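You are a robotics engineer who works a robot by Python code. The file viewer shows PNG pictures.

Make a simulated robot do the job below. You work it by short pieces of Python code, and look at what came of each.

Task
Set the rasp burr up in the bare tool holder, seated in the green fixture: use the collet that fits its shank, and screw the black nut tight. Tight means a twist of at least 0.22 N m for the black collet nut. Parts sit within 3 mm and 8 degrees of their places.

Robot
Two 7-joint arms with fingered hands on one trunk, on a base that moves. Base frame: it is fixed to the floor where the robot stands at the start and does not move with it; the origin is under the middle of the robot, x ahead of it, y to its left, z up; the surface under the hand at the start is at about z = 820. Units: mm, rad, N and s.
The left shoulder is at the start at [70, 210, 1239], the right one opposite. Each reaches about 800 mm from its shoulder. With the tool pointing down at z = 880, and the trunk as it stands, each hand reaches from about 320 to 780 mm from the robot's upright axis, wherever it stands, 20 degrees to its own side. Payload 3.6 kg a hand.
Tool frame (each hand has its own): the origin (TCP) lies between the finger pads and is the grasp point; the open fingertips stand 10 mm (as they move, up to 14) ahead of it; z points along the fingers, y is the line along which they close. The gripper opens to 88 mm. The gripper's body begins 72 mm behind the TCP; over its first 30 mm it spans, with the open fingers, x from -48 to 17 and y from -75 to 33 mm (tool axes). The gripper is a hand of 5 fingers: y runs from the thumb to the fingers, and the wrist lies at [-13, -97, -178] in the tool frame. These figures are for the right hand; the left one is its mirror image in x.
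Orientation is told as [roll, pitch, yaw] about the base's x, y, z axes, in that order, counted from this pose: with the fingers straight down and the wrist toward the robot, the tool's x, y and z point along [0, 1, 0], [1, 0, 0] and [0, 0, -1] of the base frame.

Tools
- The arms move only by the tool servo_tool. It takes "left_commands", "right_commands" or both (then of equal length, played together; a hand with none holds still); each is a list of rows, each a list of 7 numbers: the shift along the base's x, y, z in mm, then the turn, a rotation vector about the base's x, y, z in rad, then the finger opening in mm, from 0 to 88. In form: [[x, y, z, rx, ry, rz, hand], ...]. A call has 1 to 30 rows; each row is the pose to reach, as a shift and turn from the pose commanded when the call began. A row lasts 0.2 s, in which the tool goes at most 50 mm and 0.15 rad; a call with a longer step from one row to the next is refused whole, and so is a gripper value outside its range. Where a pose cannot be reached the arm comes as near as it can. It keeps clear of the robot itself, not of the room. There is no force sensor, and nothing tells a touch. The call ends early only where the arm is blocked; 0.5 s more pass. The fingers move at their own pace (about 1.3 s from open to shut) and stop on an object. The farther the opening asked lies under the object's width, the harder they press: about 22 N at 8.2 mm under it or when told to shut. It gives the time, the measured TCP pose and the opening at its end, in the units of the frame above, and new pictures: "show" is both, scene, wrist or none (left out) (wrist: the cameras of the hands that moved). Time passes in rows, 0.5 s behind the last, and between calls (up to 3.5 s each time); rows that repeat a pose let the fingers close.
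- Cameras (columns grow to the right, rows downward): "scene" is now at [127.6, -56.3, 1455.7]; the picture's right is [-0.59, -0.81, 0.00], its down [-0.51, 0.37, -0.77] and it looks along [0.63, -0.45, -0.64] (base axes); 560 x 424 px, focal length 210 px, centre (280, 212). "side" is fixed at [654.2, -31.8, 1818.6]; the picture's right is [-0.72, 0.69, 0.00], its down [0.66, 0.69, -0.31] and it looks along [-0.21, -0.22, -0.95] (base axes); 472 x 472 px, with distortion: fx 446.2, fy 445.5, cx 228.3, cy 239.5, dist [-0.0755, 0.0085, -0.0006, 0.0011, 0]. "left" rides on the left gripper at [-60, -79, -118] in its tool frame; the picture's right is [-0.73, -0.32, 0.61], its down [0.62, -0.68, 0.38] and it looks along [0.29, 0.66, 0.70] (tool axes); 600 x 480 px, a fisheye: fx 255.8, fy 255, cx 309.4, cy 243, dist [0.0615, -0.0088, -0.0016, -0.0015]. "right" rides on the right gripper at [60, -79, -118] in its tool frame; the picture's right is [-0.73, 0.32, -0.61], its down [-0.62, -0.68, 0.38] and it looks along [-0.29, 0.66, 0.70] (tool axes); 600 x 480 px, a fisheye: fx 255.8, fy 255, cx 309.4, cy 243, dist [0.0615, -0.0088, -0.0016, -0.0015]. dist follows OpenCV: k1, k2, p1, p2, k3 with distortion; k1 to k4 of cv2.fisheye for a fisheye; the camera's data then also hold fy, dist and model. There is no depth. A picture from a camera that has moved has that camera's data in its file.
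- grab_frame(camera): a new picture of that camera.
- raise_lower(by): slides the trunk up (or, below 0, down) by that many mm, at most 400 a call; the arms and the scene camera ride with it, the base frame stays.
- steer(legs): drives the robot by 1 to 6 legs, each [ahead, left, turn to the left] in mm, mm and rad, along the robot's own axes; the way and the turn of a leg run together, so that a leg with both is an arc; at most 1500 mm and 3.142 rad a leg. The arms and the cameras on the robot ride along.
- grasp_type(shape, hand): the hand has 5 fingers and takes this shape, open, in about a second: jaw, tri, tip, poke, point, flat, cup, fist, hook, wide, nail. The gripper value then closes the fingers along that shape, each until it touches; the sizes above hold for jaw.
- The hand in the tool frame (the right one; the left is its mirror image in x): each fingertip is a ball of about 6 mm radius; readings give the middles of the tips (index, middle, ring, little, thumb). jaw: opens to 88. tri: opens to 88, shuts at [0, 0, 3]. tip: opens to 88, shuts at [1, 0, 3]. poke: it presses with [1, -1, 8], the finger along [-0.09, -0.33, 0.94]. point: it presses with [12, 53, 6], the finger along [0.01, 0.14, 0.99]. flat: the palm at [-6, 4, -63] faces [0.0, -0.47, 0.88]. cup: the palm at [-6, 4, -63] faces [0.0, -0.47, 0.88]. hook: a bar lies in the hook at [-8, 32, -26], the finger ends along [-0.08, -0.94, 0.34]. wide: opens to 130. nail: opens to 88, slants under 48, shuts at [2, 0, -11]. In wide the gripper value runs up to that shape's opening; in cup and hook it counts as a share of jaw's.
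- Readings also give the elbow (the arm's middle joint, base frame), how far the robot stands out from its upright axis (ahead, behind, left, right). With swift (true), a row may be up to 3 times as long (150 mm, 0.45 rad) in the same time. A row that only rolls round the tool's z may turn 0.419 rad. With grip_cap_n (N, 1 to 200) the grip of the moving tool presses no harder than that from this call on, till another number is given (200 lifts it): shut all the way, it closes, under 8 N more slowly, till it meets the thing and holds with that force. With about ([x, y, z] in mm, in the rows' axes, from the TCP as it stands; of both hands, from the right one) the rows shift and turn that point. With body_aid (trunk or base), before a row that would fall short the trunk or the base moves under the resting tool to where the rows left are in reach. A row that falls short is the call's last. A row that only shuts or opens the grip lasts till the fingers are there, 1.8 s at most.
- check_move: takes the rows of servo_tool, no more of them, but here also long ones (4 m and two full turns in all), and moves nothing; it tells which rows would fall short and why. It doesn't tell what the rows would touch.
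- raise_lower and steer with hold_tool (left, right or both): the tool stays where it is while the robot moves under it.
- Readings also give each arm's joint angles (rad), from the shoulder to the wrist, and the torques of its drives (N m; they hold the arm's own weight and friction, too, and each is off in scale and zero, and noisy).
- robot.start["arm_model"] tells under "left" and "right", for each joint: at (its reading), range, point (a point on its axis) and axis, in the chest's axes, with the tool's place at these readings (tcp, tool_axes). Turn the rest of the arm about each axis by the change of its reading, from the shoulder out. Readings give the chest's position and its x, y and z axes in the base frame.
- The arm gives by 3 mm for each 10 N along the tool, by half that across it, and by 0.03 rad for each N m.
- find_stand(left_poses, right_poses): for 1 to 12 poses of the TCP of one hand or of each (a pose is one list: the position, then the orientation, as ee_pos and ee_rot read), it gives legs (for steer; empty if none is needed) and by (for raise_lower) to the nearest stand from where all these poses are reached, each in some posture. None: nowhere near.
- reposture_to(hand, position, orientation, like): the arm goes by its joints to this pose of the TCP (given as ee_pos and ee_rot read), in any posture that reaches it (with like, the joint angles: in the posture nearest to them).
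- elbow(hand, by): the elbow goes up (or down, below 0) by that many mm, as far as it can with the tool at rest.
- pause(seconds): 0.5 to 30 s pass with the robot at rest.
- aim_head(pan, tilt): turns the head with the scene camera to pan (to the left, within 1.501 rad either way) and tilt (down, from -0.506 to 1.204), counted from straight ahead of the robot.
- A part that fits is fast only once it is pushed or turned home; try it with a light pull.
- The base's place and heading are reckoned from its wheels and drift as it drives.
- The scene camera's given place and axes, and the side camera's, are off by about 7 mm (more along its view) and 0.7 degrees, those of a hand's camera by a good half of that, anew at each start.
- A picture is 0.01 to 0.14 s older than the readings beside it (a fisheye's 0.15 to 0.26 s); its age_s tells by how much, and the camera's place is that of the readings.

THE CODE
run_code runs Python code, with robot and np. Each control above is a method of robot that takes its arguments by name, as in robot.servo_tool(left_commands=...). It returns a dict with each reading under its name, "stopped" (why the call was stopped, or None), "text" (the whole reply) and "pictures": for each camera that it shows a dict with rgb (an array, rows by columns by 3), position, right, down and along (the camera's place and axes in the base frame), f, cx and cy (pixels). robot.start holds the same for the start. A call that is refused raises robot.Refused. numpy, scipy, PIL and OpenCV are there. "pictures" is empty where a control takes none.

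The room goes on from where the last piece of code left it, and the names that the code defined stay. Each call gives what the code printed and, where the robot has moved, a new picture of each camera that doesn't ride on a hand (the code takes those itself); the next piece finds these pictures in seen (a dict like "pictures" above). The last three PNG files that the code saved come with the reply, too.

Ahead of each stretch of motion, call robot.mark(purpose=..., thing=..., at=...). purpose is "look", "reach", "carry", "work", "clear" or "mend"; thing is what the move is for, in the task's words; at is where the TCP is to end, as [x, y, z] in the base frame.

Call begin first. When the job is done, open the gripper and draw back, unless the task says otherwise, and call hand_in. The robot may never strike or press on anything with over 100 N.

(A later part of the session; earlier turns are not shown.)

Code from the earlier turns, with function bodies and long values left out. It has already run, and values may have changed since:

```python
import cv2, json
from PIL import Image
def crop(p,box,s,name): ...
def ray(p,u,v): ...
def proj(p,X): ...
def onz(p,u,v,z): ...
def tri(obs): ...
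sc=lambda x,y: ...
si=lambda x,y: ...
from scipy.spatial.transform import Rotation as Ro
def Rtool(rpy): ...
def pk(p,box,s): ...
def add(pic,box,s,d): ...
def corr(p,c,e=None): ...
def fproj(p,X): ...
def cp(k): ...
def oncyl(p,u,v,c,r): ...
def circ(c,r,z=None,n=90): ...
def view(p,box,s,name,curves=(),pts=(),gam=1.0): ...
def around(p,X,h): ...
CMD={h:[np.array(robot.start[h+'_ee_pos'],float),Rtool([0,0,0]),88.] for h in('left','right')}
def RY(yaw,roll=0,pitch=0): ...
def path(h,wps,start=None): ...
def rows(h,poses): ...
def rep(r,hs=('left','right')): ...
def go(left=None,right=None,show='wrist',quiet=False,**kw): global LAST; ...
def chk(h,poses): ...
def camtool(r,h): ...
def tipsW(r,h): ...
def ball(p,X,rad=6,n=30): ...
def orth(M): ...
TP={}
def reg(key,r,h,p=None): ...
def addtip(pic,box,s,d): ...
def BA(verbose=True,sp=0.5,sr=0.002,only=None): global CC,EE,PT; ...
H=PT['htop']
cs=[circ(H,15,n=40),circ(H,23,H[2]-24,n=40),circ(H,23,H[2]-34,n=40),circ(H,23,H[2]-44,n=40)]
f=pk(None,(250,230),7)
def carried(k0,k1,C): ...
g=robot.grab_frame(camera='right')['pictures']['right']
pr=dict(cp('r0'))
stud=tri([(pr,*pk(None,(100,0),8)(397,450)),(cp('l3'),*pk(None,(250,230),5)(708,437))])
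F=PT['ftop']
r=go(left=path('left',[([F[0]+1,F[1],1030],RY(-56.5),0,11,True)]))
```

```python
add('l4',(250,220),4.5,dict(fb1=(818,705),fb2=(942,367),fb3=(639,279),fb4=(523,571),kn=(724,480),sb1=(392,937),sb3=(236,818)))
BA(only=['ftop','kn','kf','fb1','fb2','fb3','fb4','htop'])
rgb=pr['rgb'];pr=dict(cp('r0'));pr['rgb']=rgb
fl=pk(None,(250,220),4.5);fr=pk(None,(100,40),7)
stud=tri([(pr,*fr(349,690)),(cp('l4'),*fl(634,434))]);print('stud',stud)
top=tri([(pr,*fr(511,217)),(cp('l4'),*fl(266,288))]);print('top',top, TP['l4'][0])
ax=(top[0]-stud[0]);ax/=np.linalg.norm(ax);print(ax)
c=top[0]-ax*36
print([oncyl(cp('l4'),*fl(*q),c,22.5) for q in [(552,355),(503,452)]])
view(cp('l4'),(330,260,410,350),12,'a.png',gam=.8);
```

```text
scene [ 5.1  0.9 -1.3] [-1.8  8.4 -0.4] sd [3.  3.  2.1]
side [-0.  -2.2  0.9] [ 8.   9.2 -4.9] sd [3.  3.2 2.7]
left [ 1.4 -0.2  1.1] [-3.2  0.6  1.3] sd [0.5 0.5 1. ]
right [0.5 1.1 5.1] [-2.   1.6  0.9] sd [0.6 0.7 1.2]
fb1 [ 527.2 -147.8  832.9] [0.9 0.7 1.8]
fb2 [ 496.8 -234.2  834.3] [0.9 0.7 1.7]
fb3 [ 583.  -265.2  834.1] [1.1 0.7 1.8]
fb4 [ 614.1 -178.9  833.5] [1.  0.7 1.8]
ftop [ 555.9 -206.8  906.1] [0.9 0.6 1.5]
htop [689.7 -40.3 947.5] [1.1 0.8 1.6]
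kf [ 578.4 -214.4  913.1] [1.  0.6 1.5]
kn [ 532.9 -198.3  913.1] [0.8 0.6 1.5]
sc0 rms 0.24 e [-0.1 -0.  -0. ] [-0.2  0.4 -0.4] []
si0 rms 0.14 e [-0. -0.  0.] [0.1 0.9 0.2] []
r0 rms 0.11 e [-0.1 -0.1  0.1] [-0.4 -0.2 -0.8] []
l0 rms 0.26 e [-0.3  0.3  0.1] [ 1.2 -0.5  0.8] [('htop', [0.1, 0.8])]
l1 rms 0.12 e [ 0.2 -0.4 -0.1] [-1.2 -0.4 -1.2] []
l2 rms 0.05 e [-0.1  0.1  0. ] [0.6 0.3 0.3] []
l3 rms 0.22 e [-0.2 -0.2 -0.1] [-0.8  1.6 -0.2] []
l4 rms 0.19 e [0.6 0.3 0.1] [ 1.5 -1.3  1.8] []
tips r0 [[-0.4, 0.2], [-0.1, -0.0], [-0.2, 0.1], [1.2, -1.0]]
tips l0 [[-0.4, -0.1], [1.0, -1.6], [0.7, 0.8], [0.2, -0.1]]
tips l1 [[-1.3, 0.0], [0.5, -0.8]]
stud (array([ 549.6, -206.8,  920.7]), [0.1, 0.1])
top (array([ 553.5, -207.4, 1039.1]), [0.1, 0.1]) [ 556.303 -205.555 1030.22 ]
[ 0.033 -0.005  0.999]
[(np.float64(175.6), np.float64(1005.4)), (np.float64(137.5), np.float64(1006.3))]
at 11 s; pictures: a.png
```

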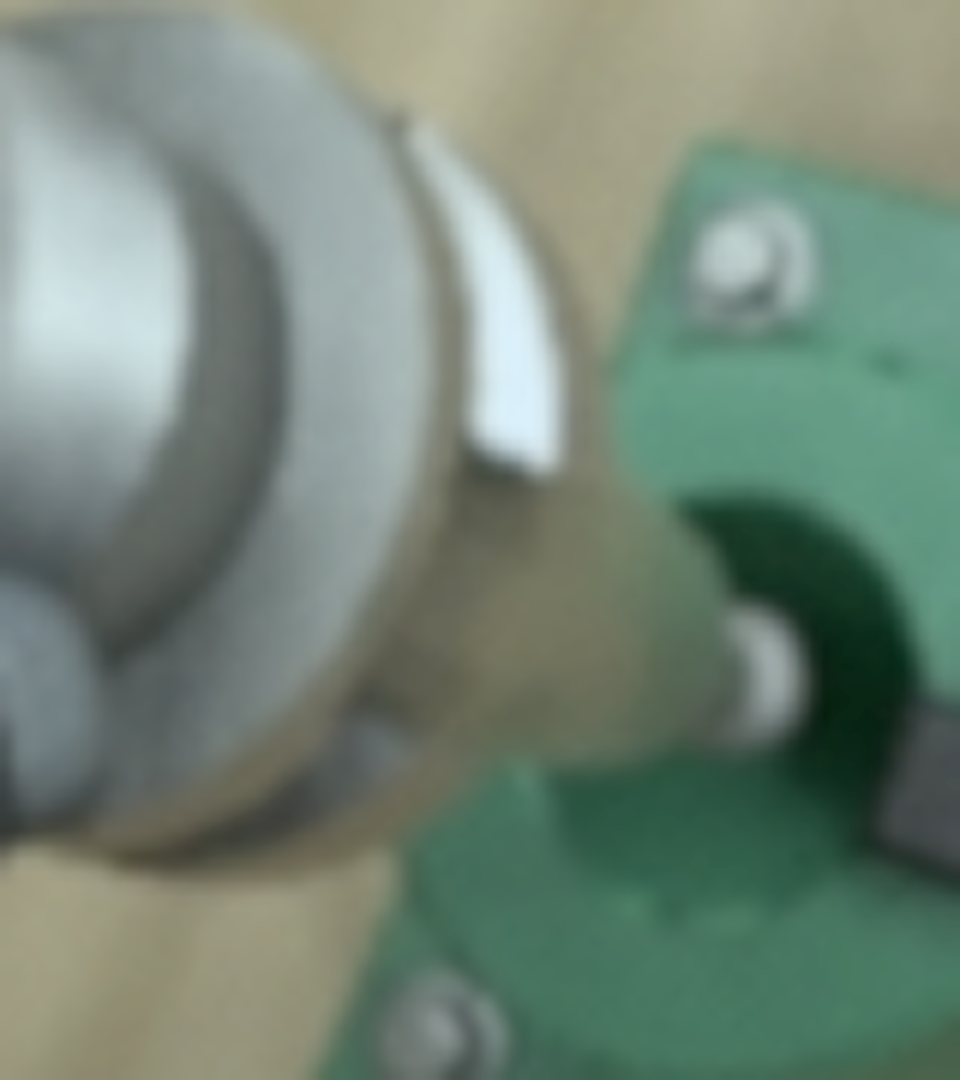

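```python
Rh=Ro.from_rotvec([0,-0.025,0]).as_matrix()@RY(-53.2)
r=go(left=path('left',[([560.5,-205.9,1012],Rh,0,2),([560.5,-205.9,953],None,0,5,True)]))
reg('l5',r,'left');F=PT['ftop']
view(cp('l5'),(260,230,460,430),5.5,'a.png',[circ(F,16,n=40),circ(F,31,n=40)],gam=.8)
pr['rgb']=robot.grab_frame(camera='right')['pictures']['right']['rgb']
view(pr,(110,90,200,180),11,'b.png',[circ(F,16,n=40),circ(F,31,n=40)]);
```

```text
left [558.6, -204.9, 953.0] [  1.2  -0.9 -53.2] w 18.2 err [-1.9  1.   0. ] [ 1. -1. -0.] 
  q [1.358, -0.15, -1.623, 0.997, 1.182, -0.805, 0.328] 
  tq [16.48, -1.07, 5.14, 2.52, 0.09, 0.42, 0.13] 
  tips [[-8.8, 17.9, 3.3], [6.0, 14.0, 4.1], [21.4, -3.7, -56.2], [31.4, -4.8, -58.4], [-0.3, -19.3, 2.2]]
stopped None chest [3.7, -3.0, 1238.5] base [1.3, 1.4, -0.002] t 13.1
at 13 s; pictures: scene, side, a.png, b.png
```

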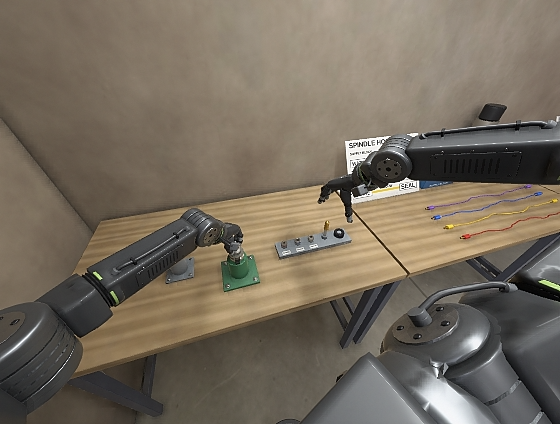

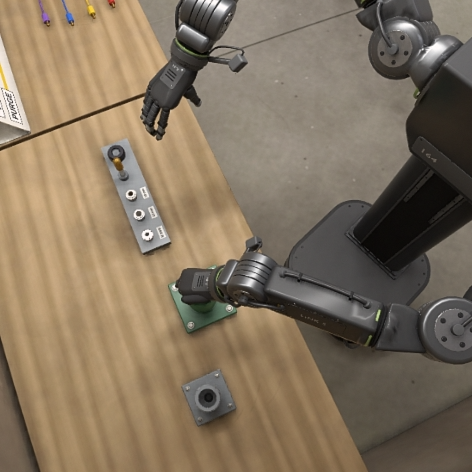

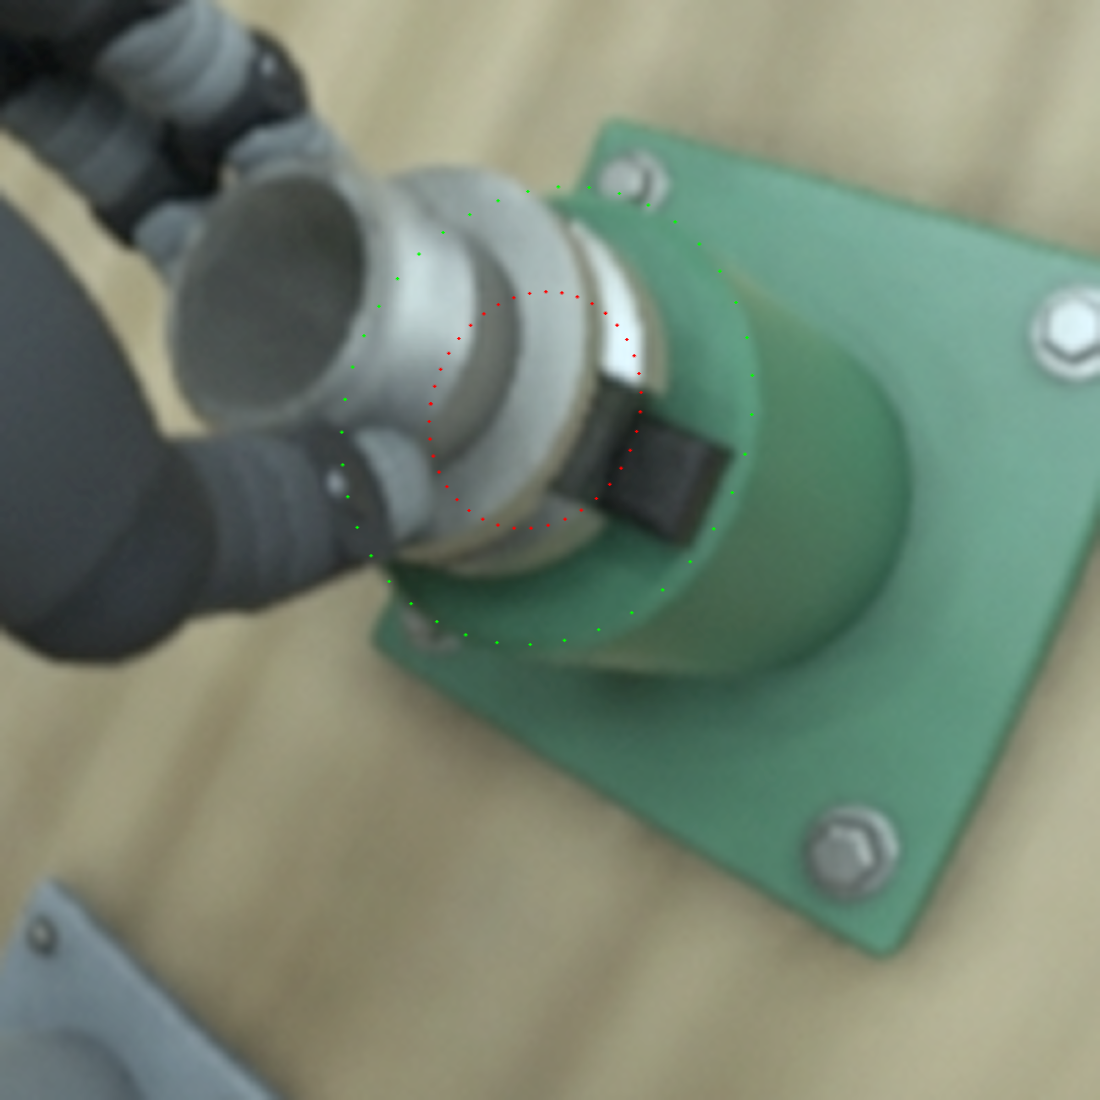

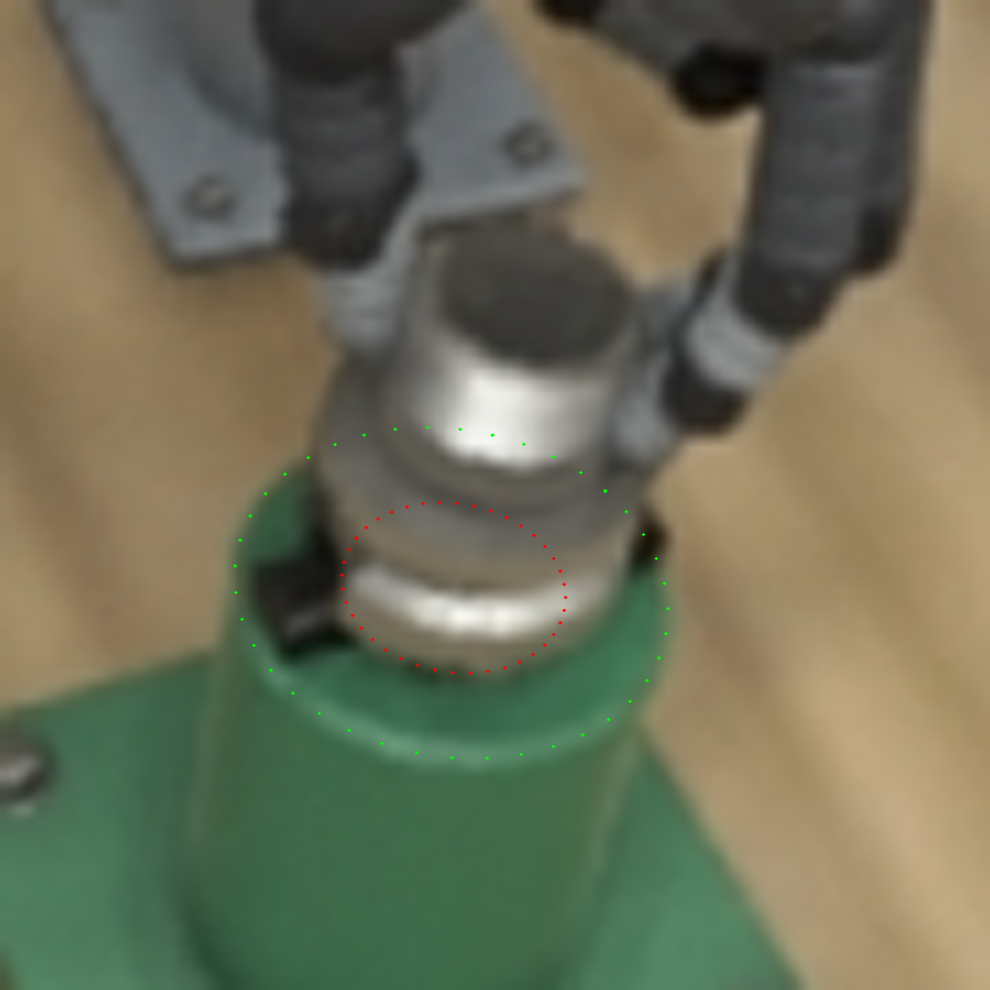

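```python
add('l5',(260,230),5.5,dict(fb1=(845,857),fb2=(1075,328),fb3=(626,182),sb3=(40,935)))
BA(False);F=PT['ftop'];print(F,EE['l5'])
rgb=pr['rgb'];pr=dict(cp('r0'));pr['rgb']=rgb
fl=pk(None,(260,230),5.5);fr=pk(None,(110,90),11)
top=tri([(pr,*fr(532,297)),(cp('l5'),*fl(274,297))]);print('top',top, TP['l5'][0])
print([oncyl(cp('l5'),*fl(*q),top[0],22.5) for q in [(628,383),(567,502)]])
for q in [(722,450),(676,538)]:
    X=onz(cp('l5'),*fl(*q),913.1)-F;print(X,np.degrees(np.arctan2(X[1],X[0])))
```

```text
[ 556.422 -206.779  905.625] [-0.594 -0.171  0.263 -0.     0.     0.   ]
top (array([ 554.9, -207.5,  961.3]), [0.4, 0.4]) [ 558.904 -204.375  953.151]
[(np.float64(179.0), np.float64(924.1)), (np.float64(139.9), np.float64(925.2))]
[-31.648   5.235   7.475] 170.6081038370463
[-27.111  15.824   7.475] 149.72797058077376
at 13 s; pictures: none, as the robot has not moved
```

```python
Rh=Ro.from_rotvec([0,0,0.01]).as_matrix()@CMD['left'][1]
r=go(left=path('left',[([561.5,-205.5,946],Rh,0,2),([561.5,-205.5,936],None,0,3)]))
reg('l6',r,'left')
view(cp('l6'),(260,230,460,430),5.5,'a.png',[circ(F,16,n=40),circ(F,31,n=40)],gam=.8)
pr['rgb']=robot.grab_frame(camera='right')['pictures']['right']['rgb']
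view(pr,(110,90,200,180),11,'b.png',[circ(F,15,947,n=40),circ(F,31,n=40)]);
```

```text
left [560.6, -204.5, 941.0] [  1.3  -1.  -52.6] w 20.2 err [-0.9  1.   5. ] [-1. -3.  1.] 
  q [1.332, -0.166, -1.627, 0.951, 1.171, -0.784, 0.312] 
  tq [10.19, -2.38, 1.5, 2.13, 0.58, -0.47, 0.05] 
  tips [[-4.8, 17.5, 2.9], [7.6, 13.2, 3.2], [21.4, -3.7, -56.2], [31.4, -4.8, -58.4], [-2.3, -19.2, 2.1]]
stopped None chest [2.2, -1.1, 1239.7] base [1.3, 1.4, -0.002] t 14.6
at 15 s; pictures: scene, side, a.png, b.png
```

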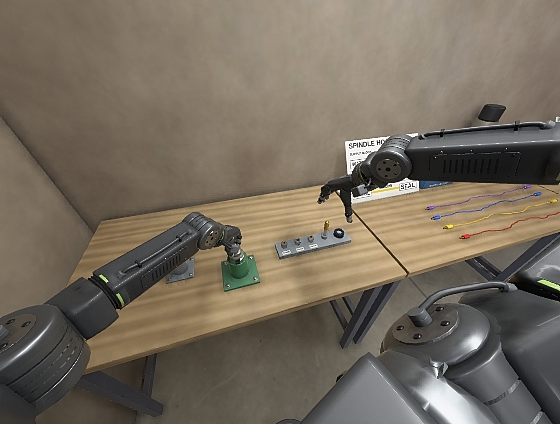

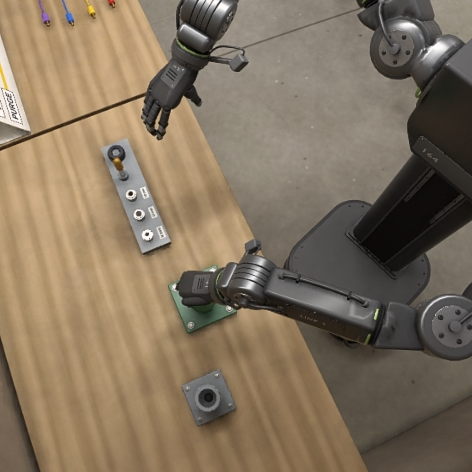

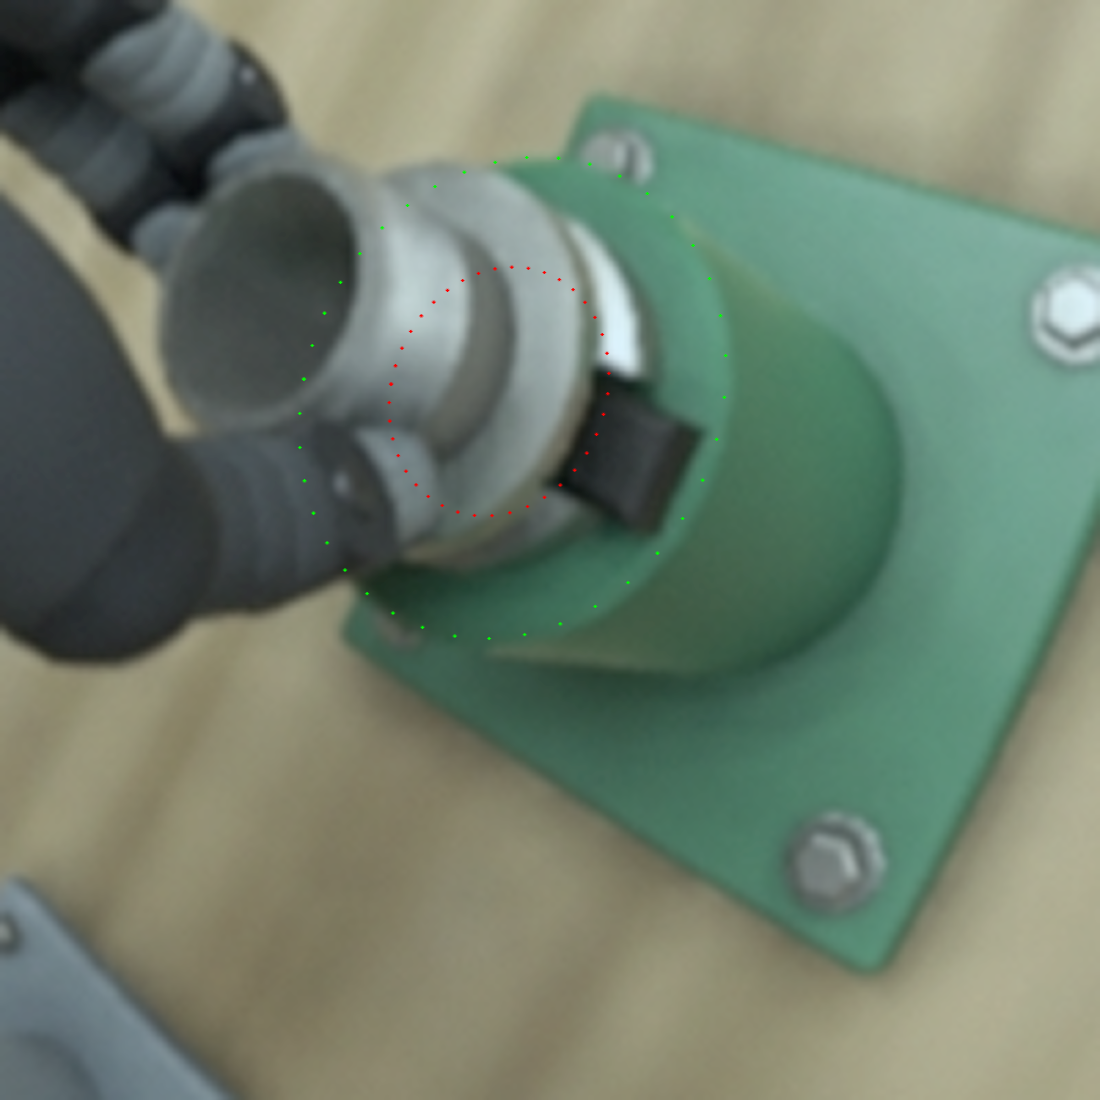

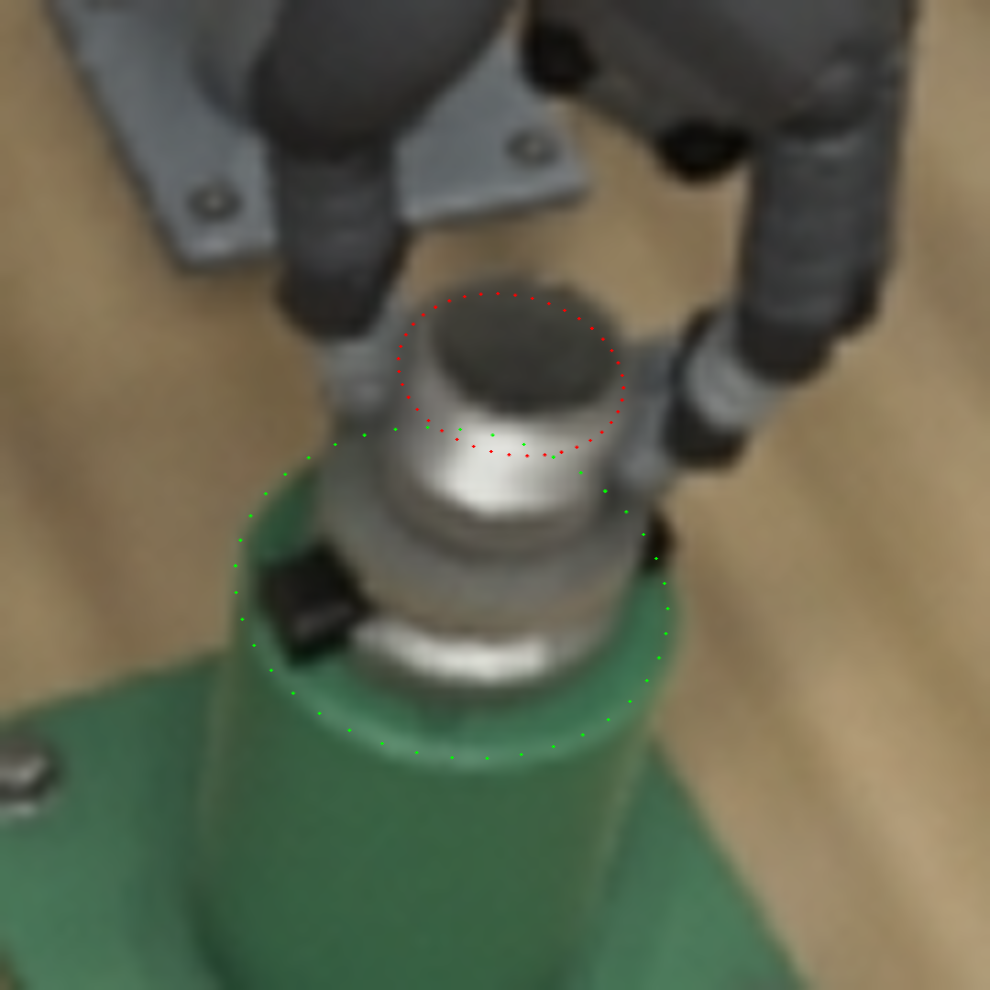

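```python
def avg(cam,n=6):
    ps=[robot.grab_frame(camera=cam)['pictures'][cam] for _ in range(n)]
    q=dict(ps[0]); q['rgb']=np.mean([p['rgb'].astype(float) for p in ps],0).round().astype(np.uint8); return q
add('l6',(260,230),5.5,dict(fb1=(828,866),fb2=(1076,311),fb3=(609,158)))
add('l6',(260,230),5.5,dict(seat=(263,289)))
add('r0',(110,90),11,dict(seat=(521-5,349-4)))
BA(False);print(PT['seat'],PT['ftop'])
pr=dict(cp('r0'));pr['rgb']=avg('right')['rgb']
bt=tri([(pr,*pk(None,(190,215),8)(972,768)),(cp('si0'),*pk(None,(80,130),4)(148,123)),(cp('sc0'),*pk(None,(150,200),5)(885,110))]);print('burr tip',bt)
bb=tri([(pr,*pk(None,(190,215),8)(775,830)),(cp('si0'),*pk(None,(80,130),4)(173,178)),(cp('sc0'),*pk(None,(150,200),5)(873,178))]);print('burr base',bb)
from scipy.ndimage import map_coordinates
def unroll(p,c,z0,z1,hw=20,res=0.1):
    d=np.array(c[:2])-p['position'][:2];d/=np.linalg.norm(d);a=np.array([d[1],-d[0],0])
    s=np.arange(-hw,hw+res/2,res);z=np.arange(z1,z0,-res)
    X=np.array([c[0],c[1],0])+s[None,:,None]*a+z[:,None,None]*np.array([0,0,1.])
    uv=fproj(p,X.reshape(-1,3));im=np.stack([map_coordinates(p['rgb'][...,k].astype(float),[uv[:,1],uv[:,0]],order=3,mode='nearest') for k in range(3)],1).reshape(len(z),len(s),3)
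    return np.clip(im,0,255).astype(np.uint8),s,z
def ticks(im,s,z):
    im=im.copy()
    for i,v in enumerate(s):
        if abs(v-round(v))<1e-6 and round(v)%2==0: im[:(16 if round(v)%10==0 else 7),i]=(255,0,0)
    for zz in range(int(z[-1])+1,int(z[0])+1):
        if zz%5==0:
            i=int(np.argmin(abs(z-zz))); im[i,:10]=(255,0,0)
            if zz%10==0: cv2.putText(im,str(zz),(12,i+4),0,.4,(255,0,0),1)
    return im
B=(bt[0]+bb[0])/2
ims=[ticks(*unroll(p,B,825,945)) for p in(pr,cp('sc0'))]
Image.fromarray(np.hstack(ims)).save('a.png')
```

```text
[ 555.25  -207.076  952.049] [ 556.668 -206.898  905.429]
burr tip (array([ 493.1, -554.6,  921.6]), [0.3, 0.3, 0.1])
burr base (array([ 493.2, -556.4,  848.7]), [1.4, 0.5, 1.3])
at 15 s; pictures: a.png
```

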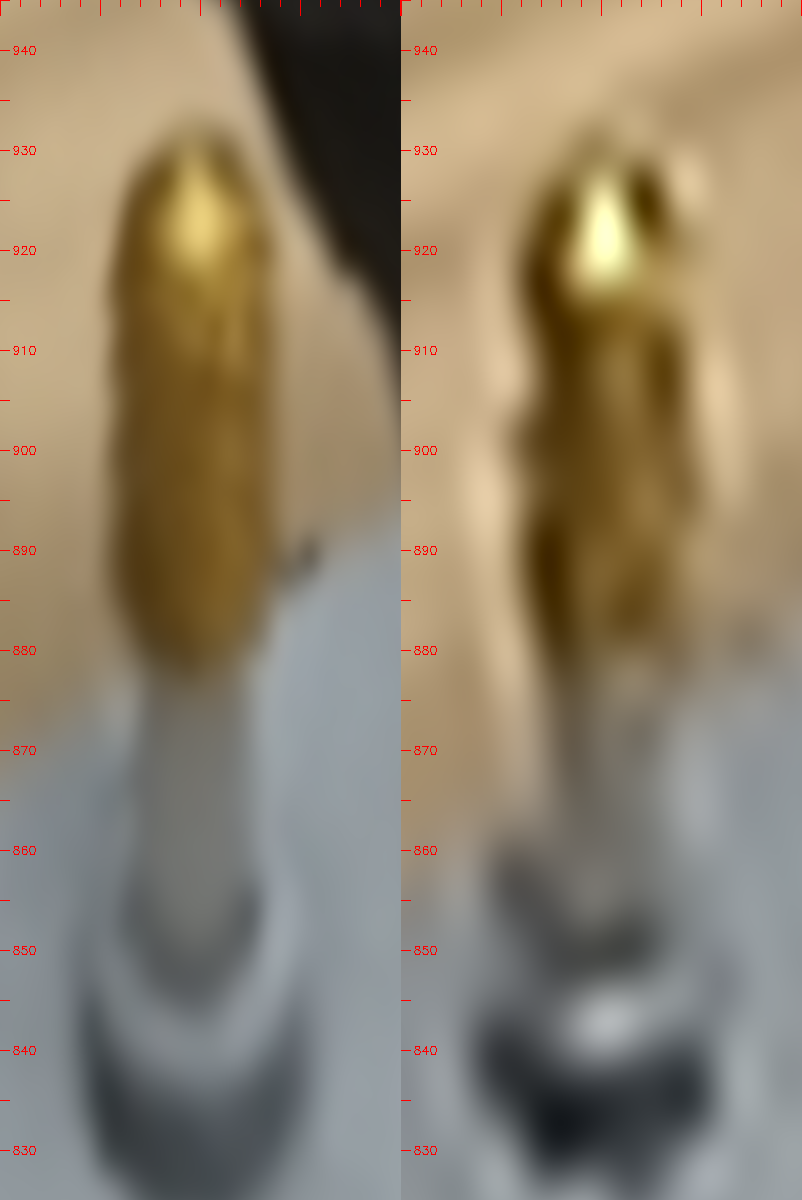

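```python
im,s,z=unroll(pr,B,862,874);prof=im.astype(float).mean(0)
print([(round(a,1),int(b)) for a,b in zip(s[100:301:10],prof[100:301:10,2])])
Lw=path('left',[([560.5,-205,941],None,52,2),([562,-202,985],RY(-55),58,3),([600,-100,1000],None,60,3),([630,-8,960],None,60,4)])
chk('left',Lw)
C2=PT['c2'];print(C2)
chk('right',path('right',[([C2[0],C2[1],905],RY(20),50,4),([C2[0],C2[1],855],RY(20),50,2),([C2[0],C2[1],1000],RY(20),50,2),([556,-207,1000],RY(20),50,3),([556,-207,955],RY(20),50,1),([556,-207,955],RY(75),50,3),([556,-207,955],RY(-75),50,10)]))
```

```text
[(np.float64(-10.0), 132), (np.float64(-9.0), 132), (np.float64(-8.0), 131), (np.float64(-7.0), 122), (np.float64(-6.0), 110), (np.float64(-5.0), 103), (np.float64(-4.0), 102), (np.float64(-3.0), 103), (np.float64(-2.0), 104), (np.float64(-1.0), 105), (np.float64(0.0), 106), (np.float64(1.0), 107), (np.float64(2.0), 110), (np.float64(3.0), 115), (np.float64(4.0), 124), (np.float64(5.0), 138), (np.float64(6.0), 153), (np.float64(7.0), 162), (np.float64(8.0), 164), (np.float64(9.0), 163), (np.float64(10.0), 162)]
every row is in reach
left fingertips at the last pose, as now bent (base frame): [[634.0, -25.0, 957.0], [641.0, -14.0, 957.0], [643.0, 8.0, 1015.0], [651.0, 15.0, 1019.0], [616.0, 7.0, 958.0]]
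[ 532.195 -447.192  858.757]
right hand would fall short: row 21, 22, 23, 24, 25 (row 21: the arm would meet the other arm; short by 0.0 mm and 0.297 rad; the last pose is in reach with the trunk moved by -200.0 mm; with body_aid the robot looks for a place from which the rows are in reach)
right fingertips at the last pose, as now bent (base frame): [[572.0, -252.0, 955.0], [559.0, -257.0, 954.0], [545.0, -260.0, 957.0], [532.0, -262.0, 973.0], [541.0, -158.0, 956.0]]
at 15 s; pictures: scene, side
```

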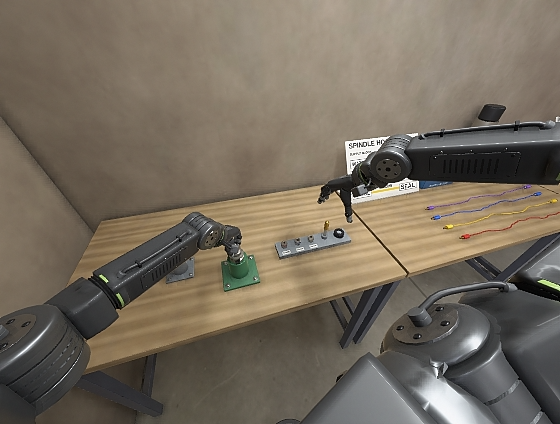

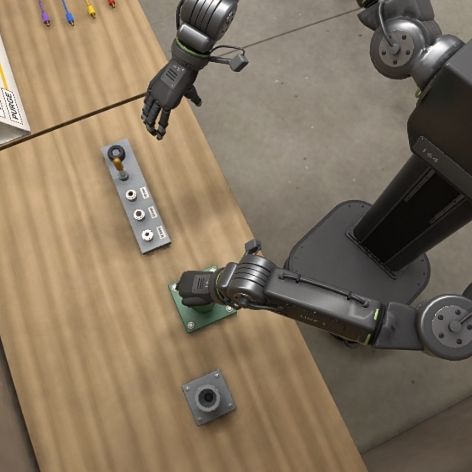

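```python
robot.mark(purpose='clear',thing='tool holder',at=[630,-8,965])
Lw=path('left',[([561,-205.3,940],None,40,1),(None,None,54,1),([562,-203,985],RY(-55),56,3),([596,-110,990],None,58,3),([630,-8,965],None,58,4,True)])
r=go(left=Lw)
reg('l7',r,'left')
robot.mark(purpose='reach',thing='12 mm collet',at=[C2[0],C2[1],856])
r=robot.grasp_type(shape='tri',hand='right')
r=go(right=path('right',[([C2[0],C2[1],900],RY(20),48,9,True)]))
reg('r1',r,'right')
view(cp('r1'),(0,0,600,480),2,'a.png',[circ(PT[k],12,n=20) for k in('c1','c2','c3')])
view(cp('l7'),(0,0,600,480),2,'b.png',[circ(PT['seat'],15,n=20)]);
```

```text
left [628.2, -7.5, 965.6] [ -0.3   0.  -54.9] w 56.5 err [-1.8  0.5  0.6] [-3.  4.  2.] 
  q [1.342, 0.309, -1.478, 1.138, 1.471, -0.857, -0.173] 
  tq [17.75, 1.13, 4.95, 2.02, -0.03, 0.36, 0.05] 
  tips [[-7.6, 33.7, 2.5], [7.5, 34.4, 3.3], [21.6, -5.6, -46.2], [32.0, -6.5, -52.7], [0.1, -35.0, 1.2]]
stopped None chest [2.0, -1.5, 1237.8] base [1.3, 1.4, -0.002] t 18.4
right [529.6, -447.0, 899.6] [ 0.2 -0.2 19.9] w 48.5 err [-2.6  0.2 -0.4] [ 4. -2. -2.] 
  q [0.469, 1.176, -0.602, 1.426, 1.457, -0.808, -0.367] 
  tq [8.6, 10.67, 6.08, 2.18, 0.14, 0.31, -0.04] 
  tips [[8.3, 29.8, 3.1], [-6.7, 30.3, 3.0], [-21.4, -5.7, -45.9], [-29.8, -7.0, -52.5], [-0.1, -30.2, 3.2]]
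stopped None chest [4.3, -2.4, 1237.8] base [1.3, 1.4, -0.002] t 22.3
at 22 s; pictures: scene, side, a.png, b.png
```

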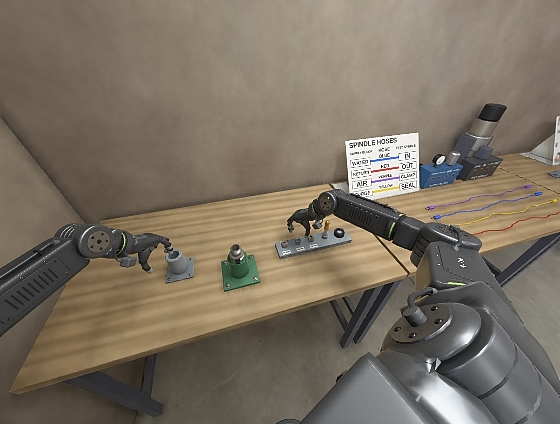

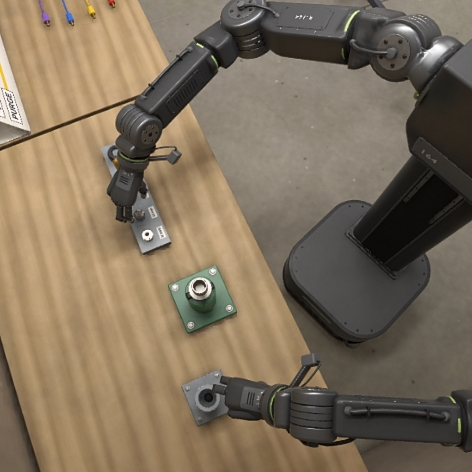

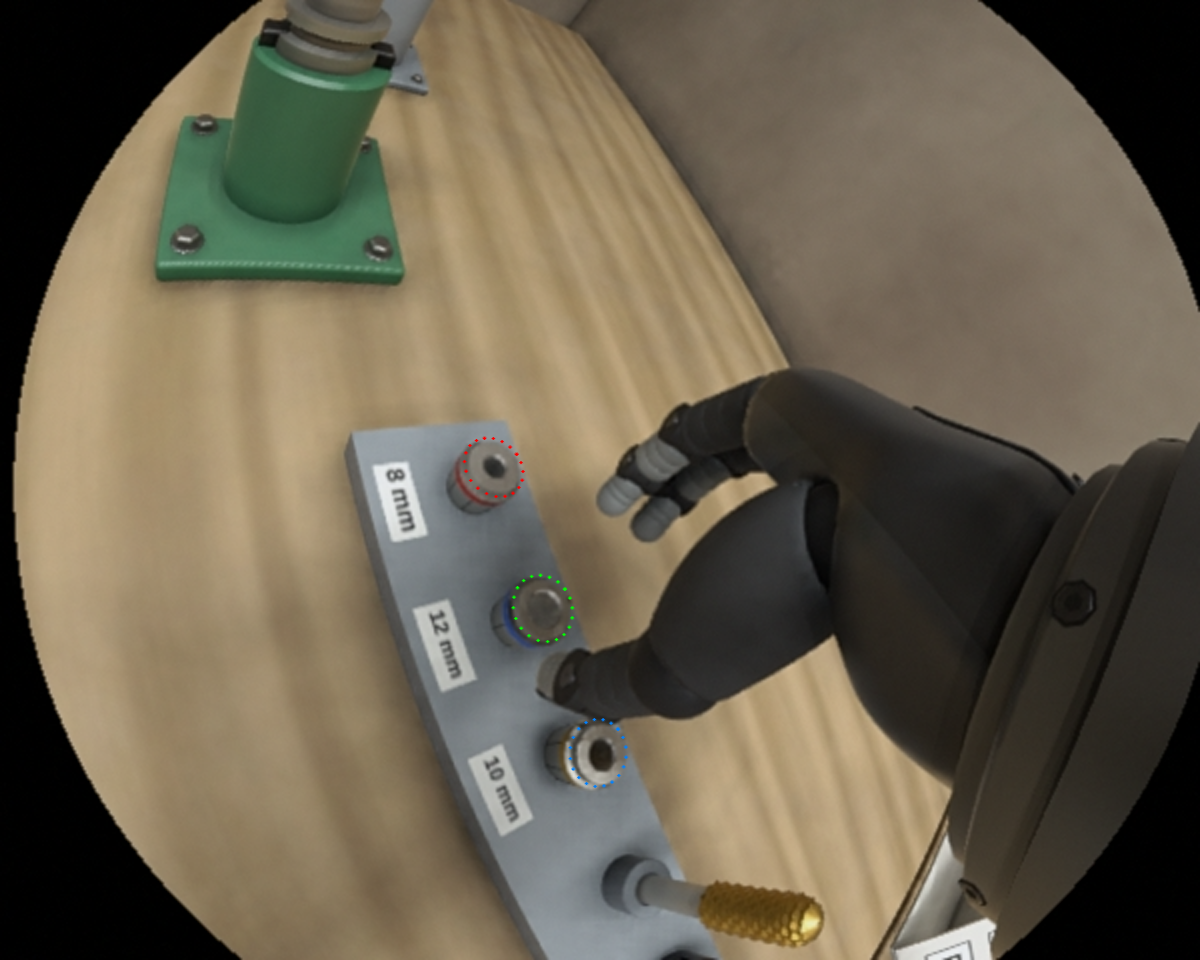

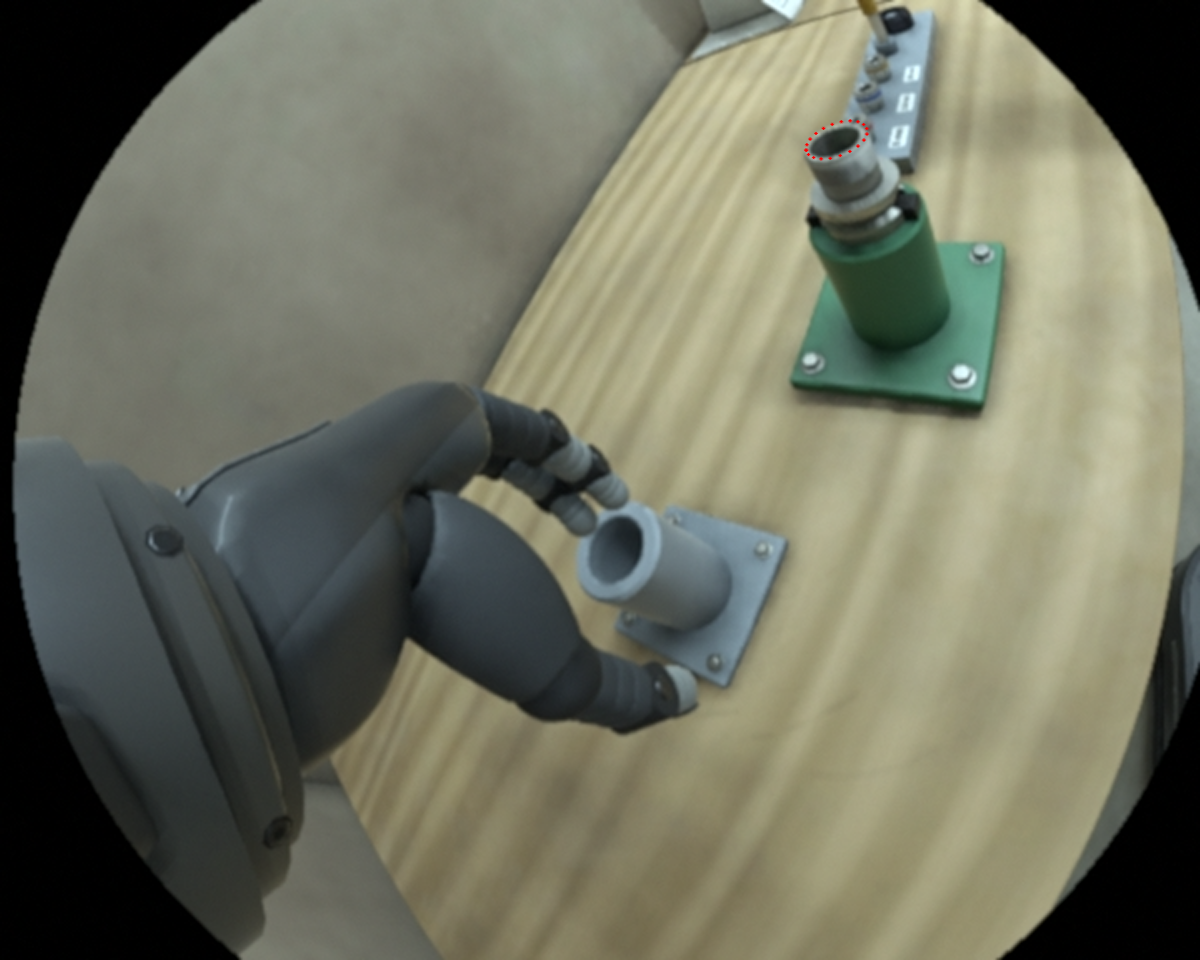

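```python
R1=r
view(cp('r1'),(170,205,345,405),6,'a.png')
view(cp('r1'),(70,0,220,150),7,'b.png')
view(cp('l7'),(385,45,515,215),7,'c.png');
```

```text
at 22 s; pictures: a.png, b.png, c.png
```

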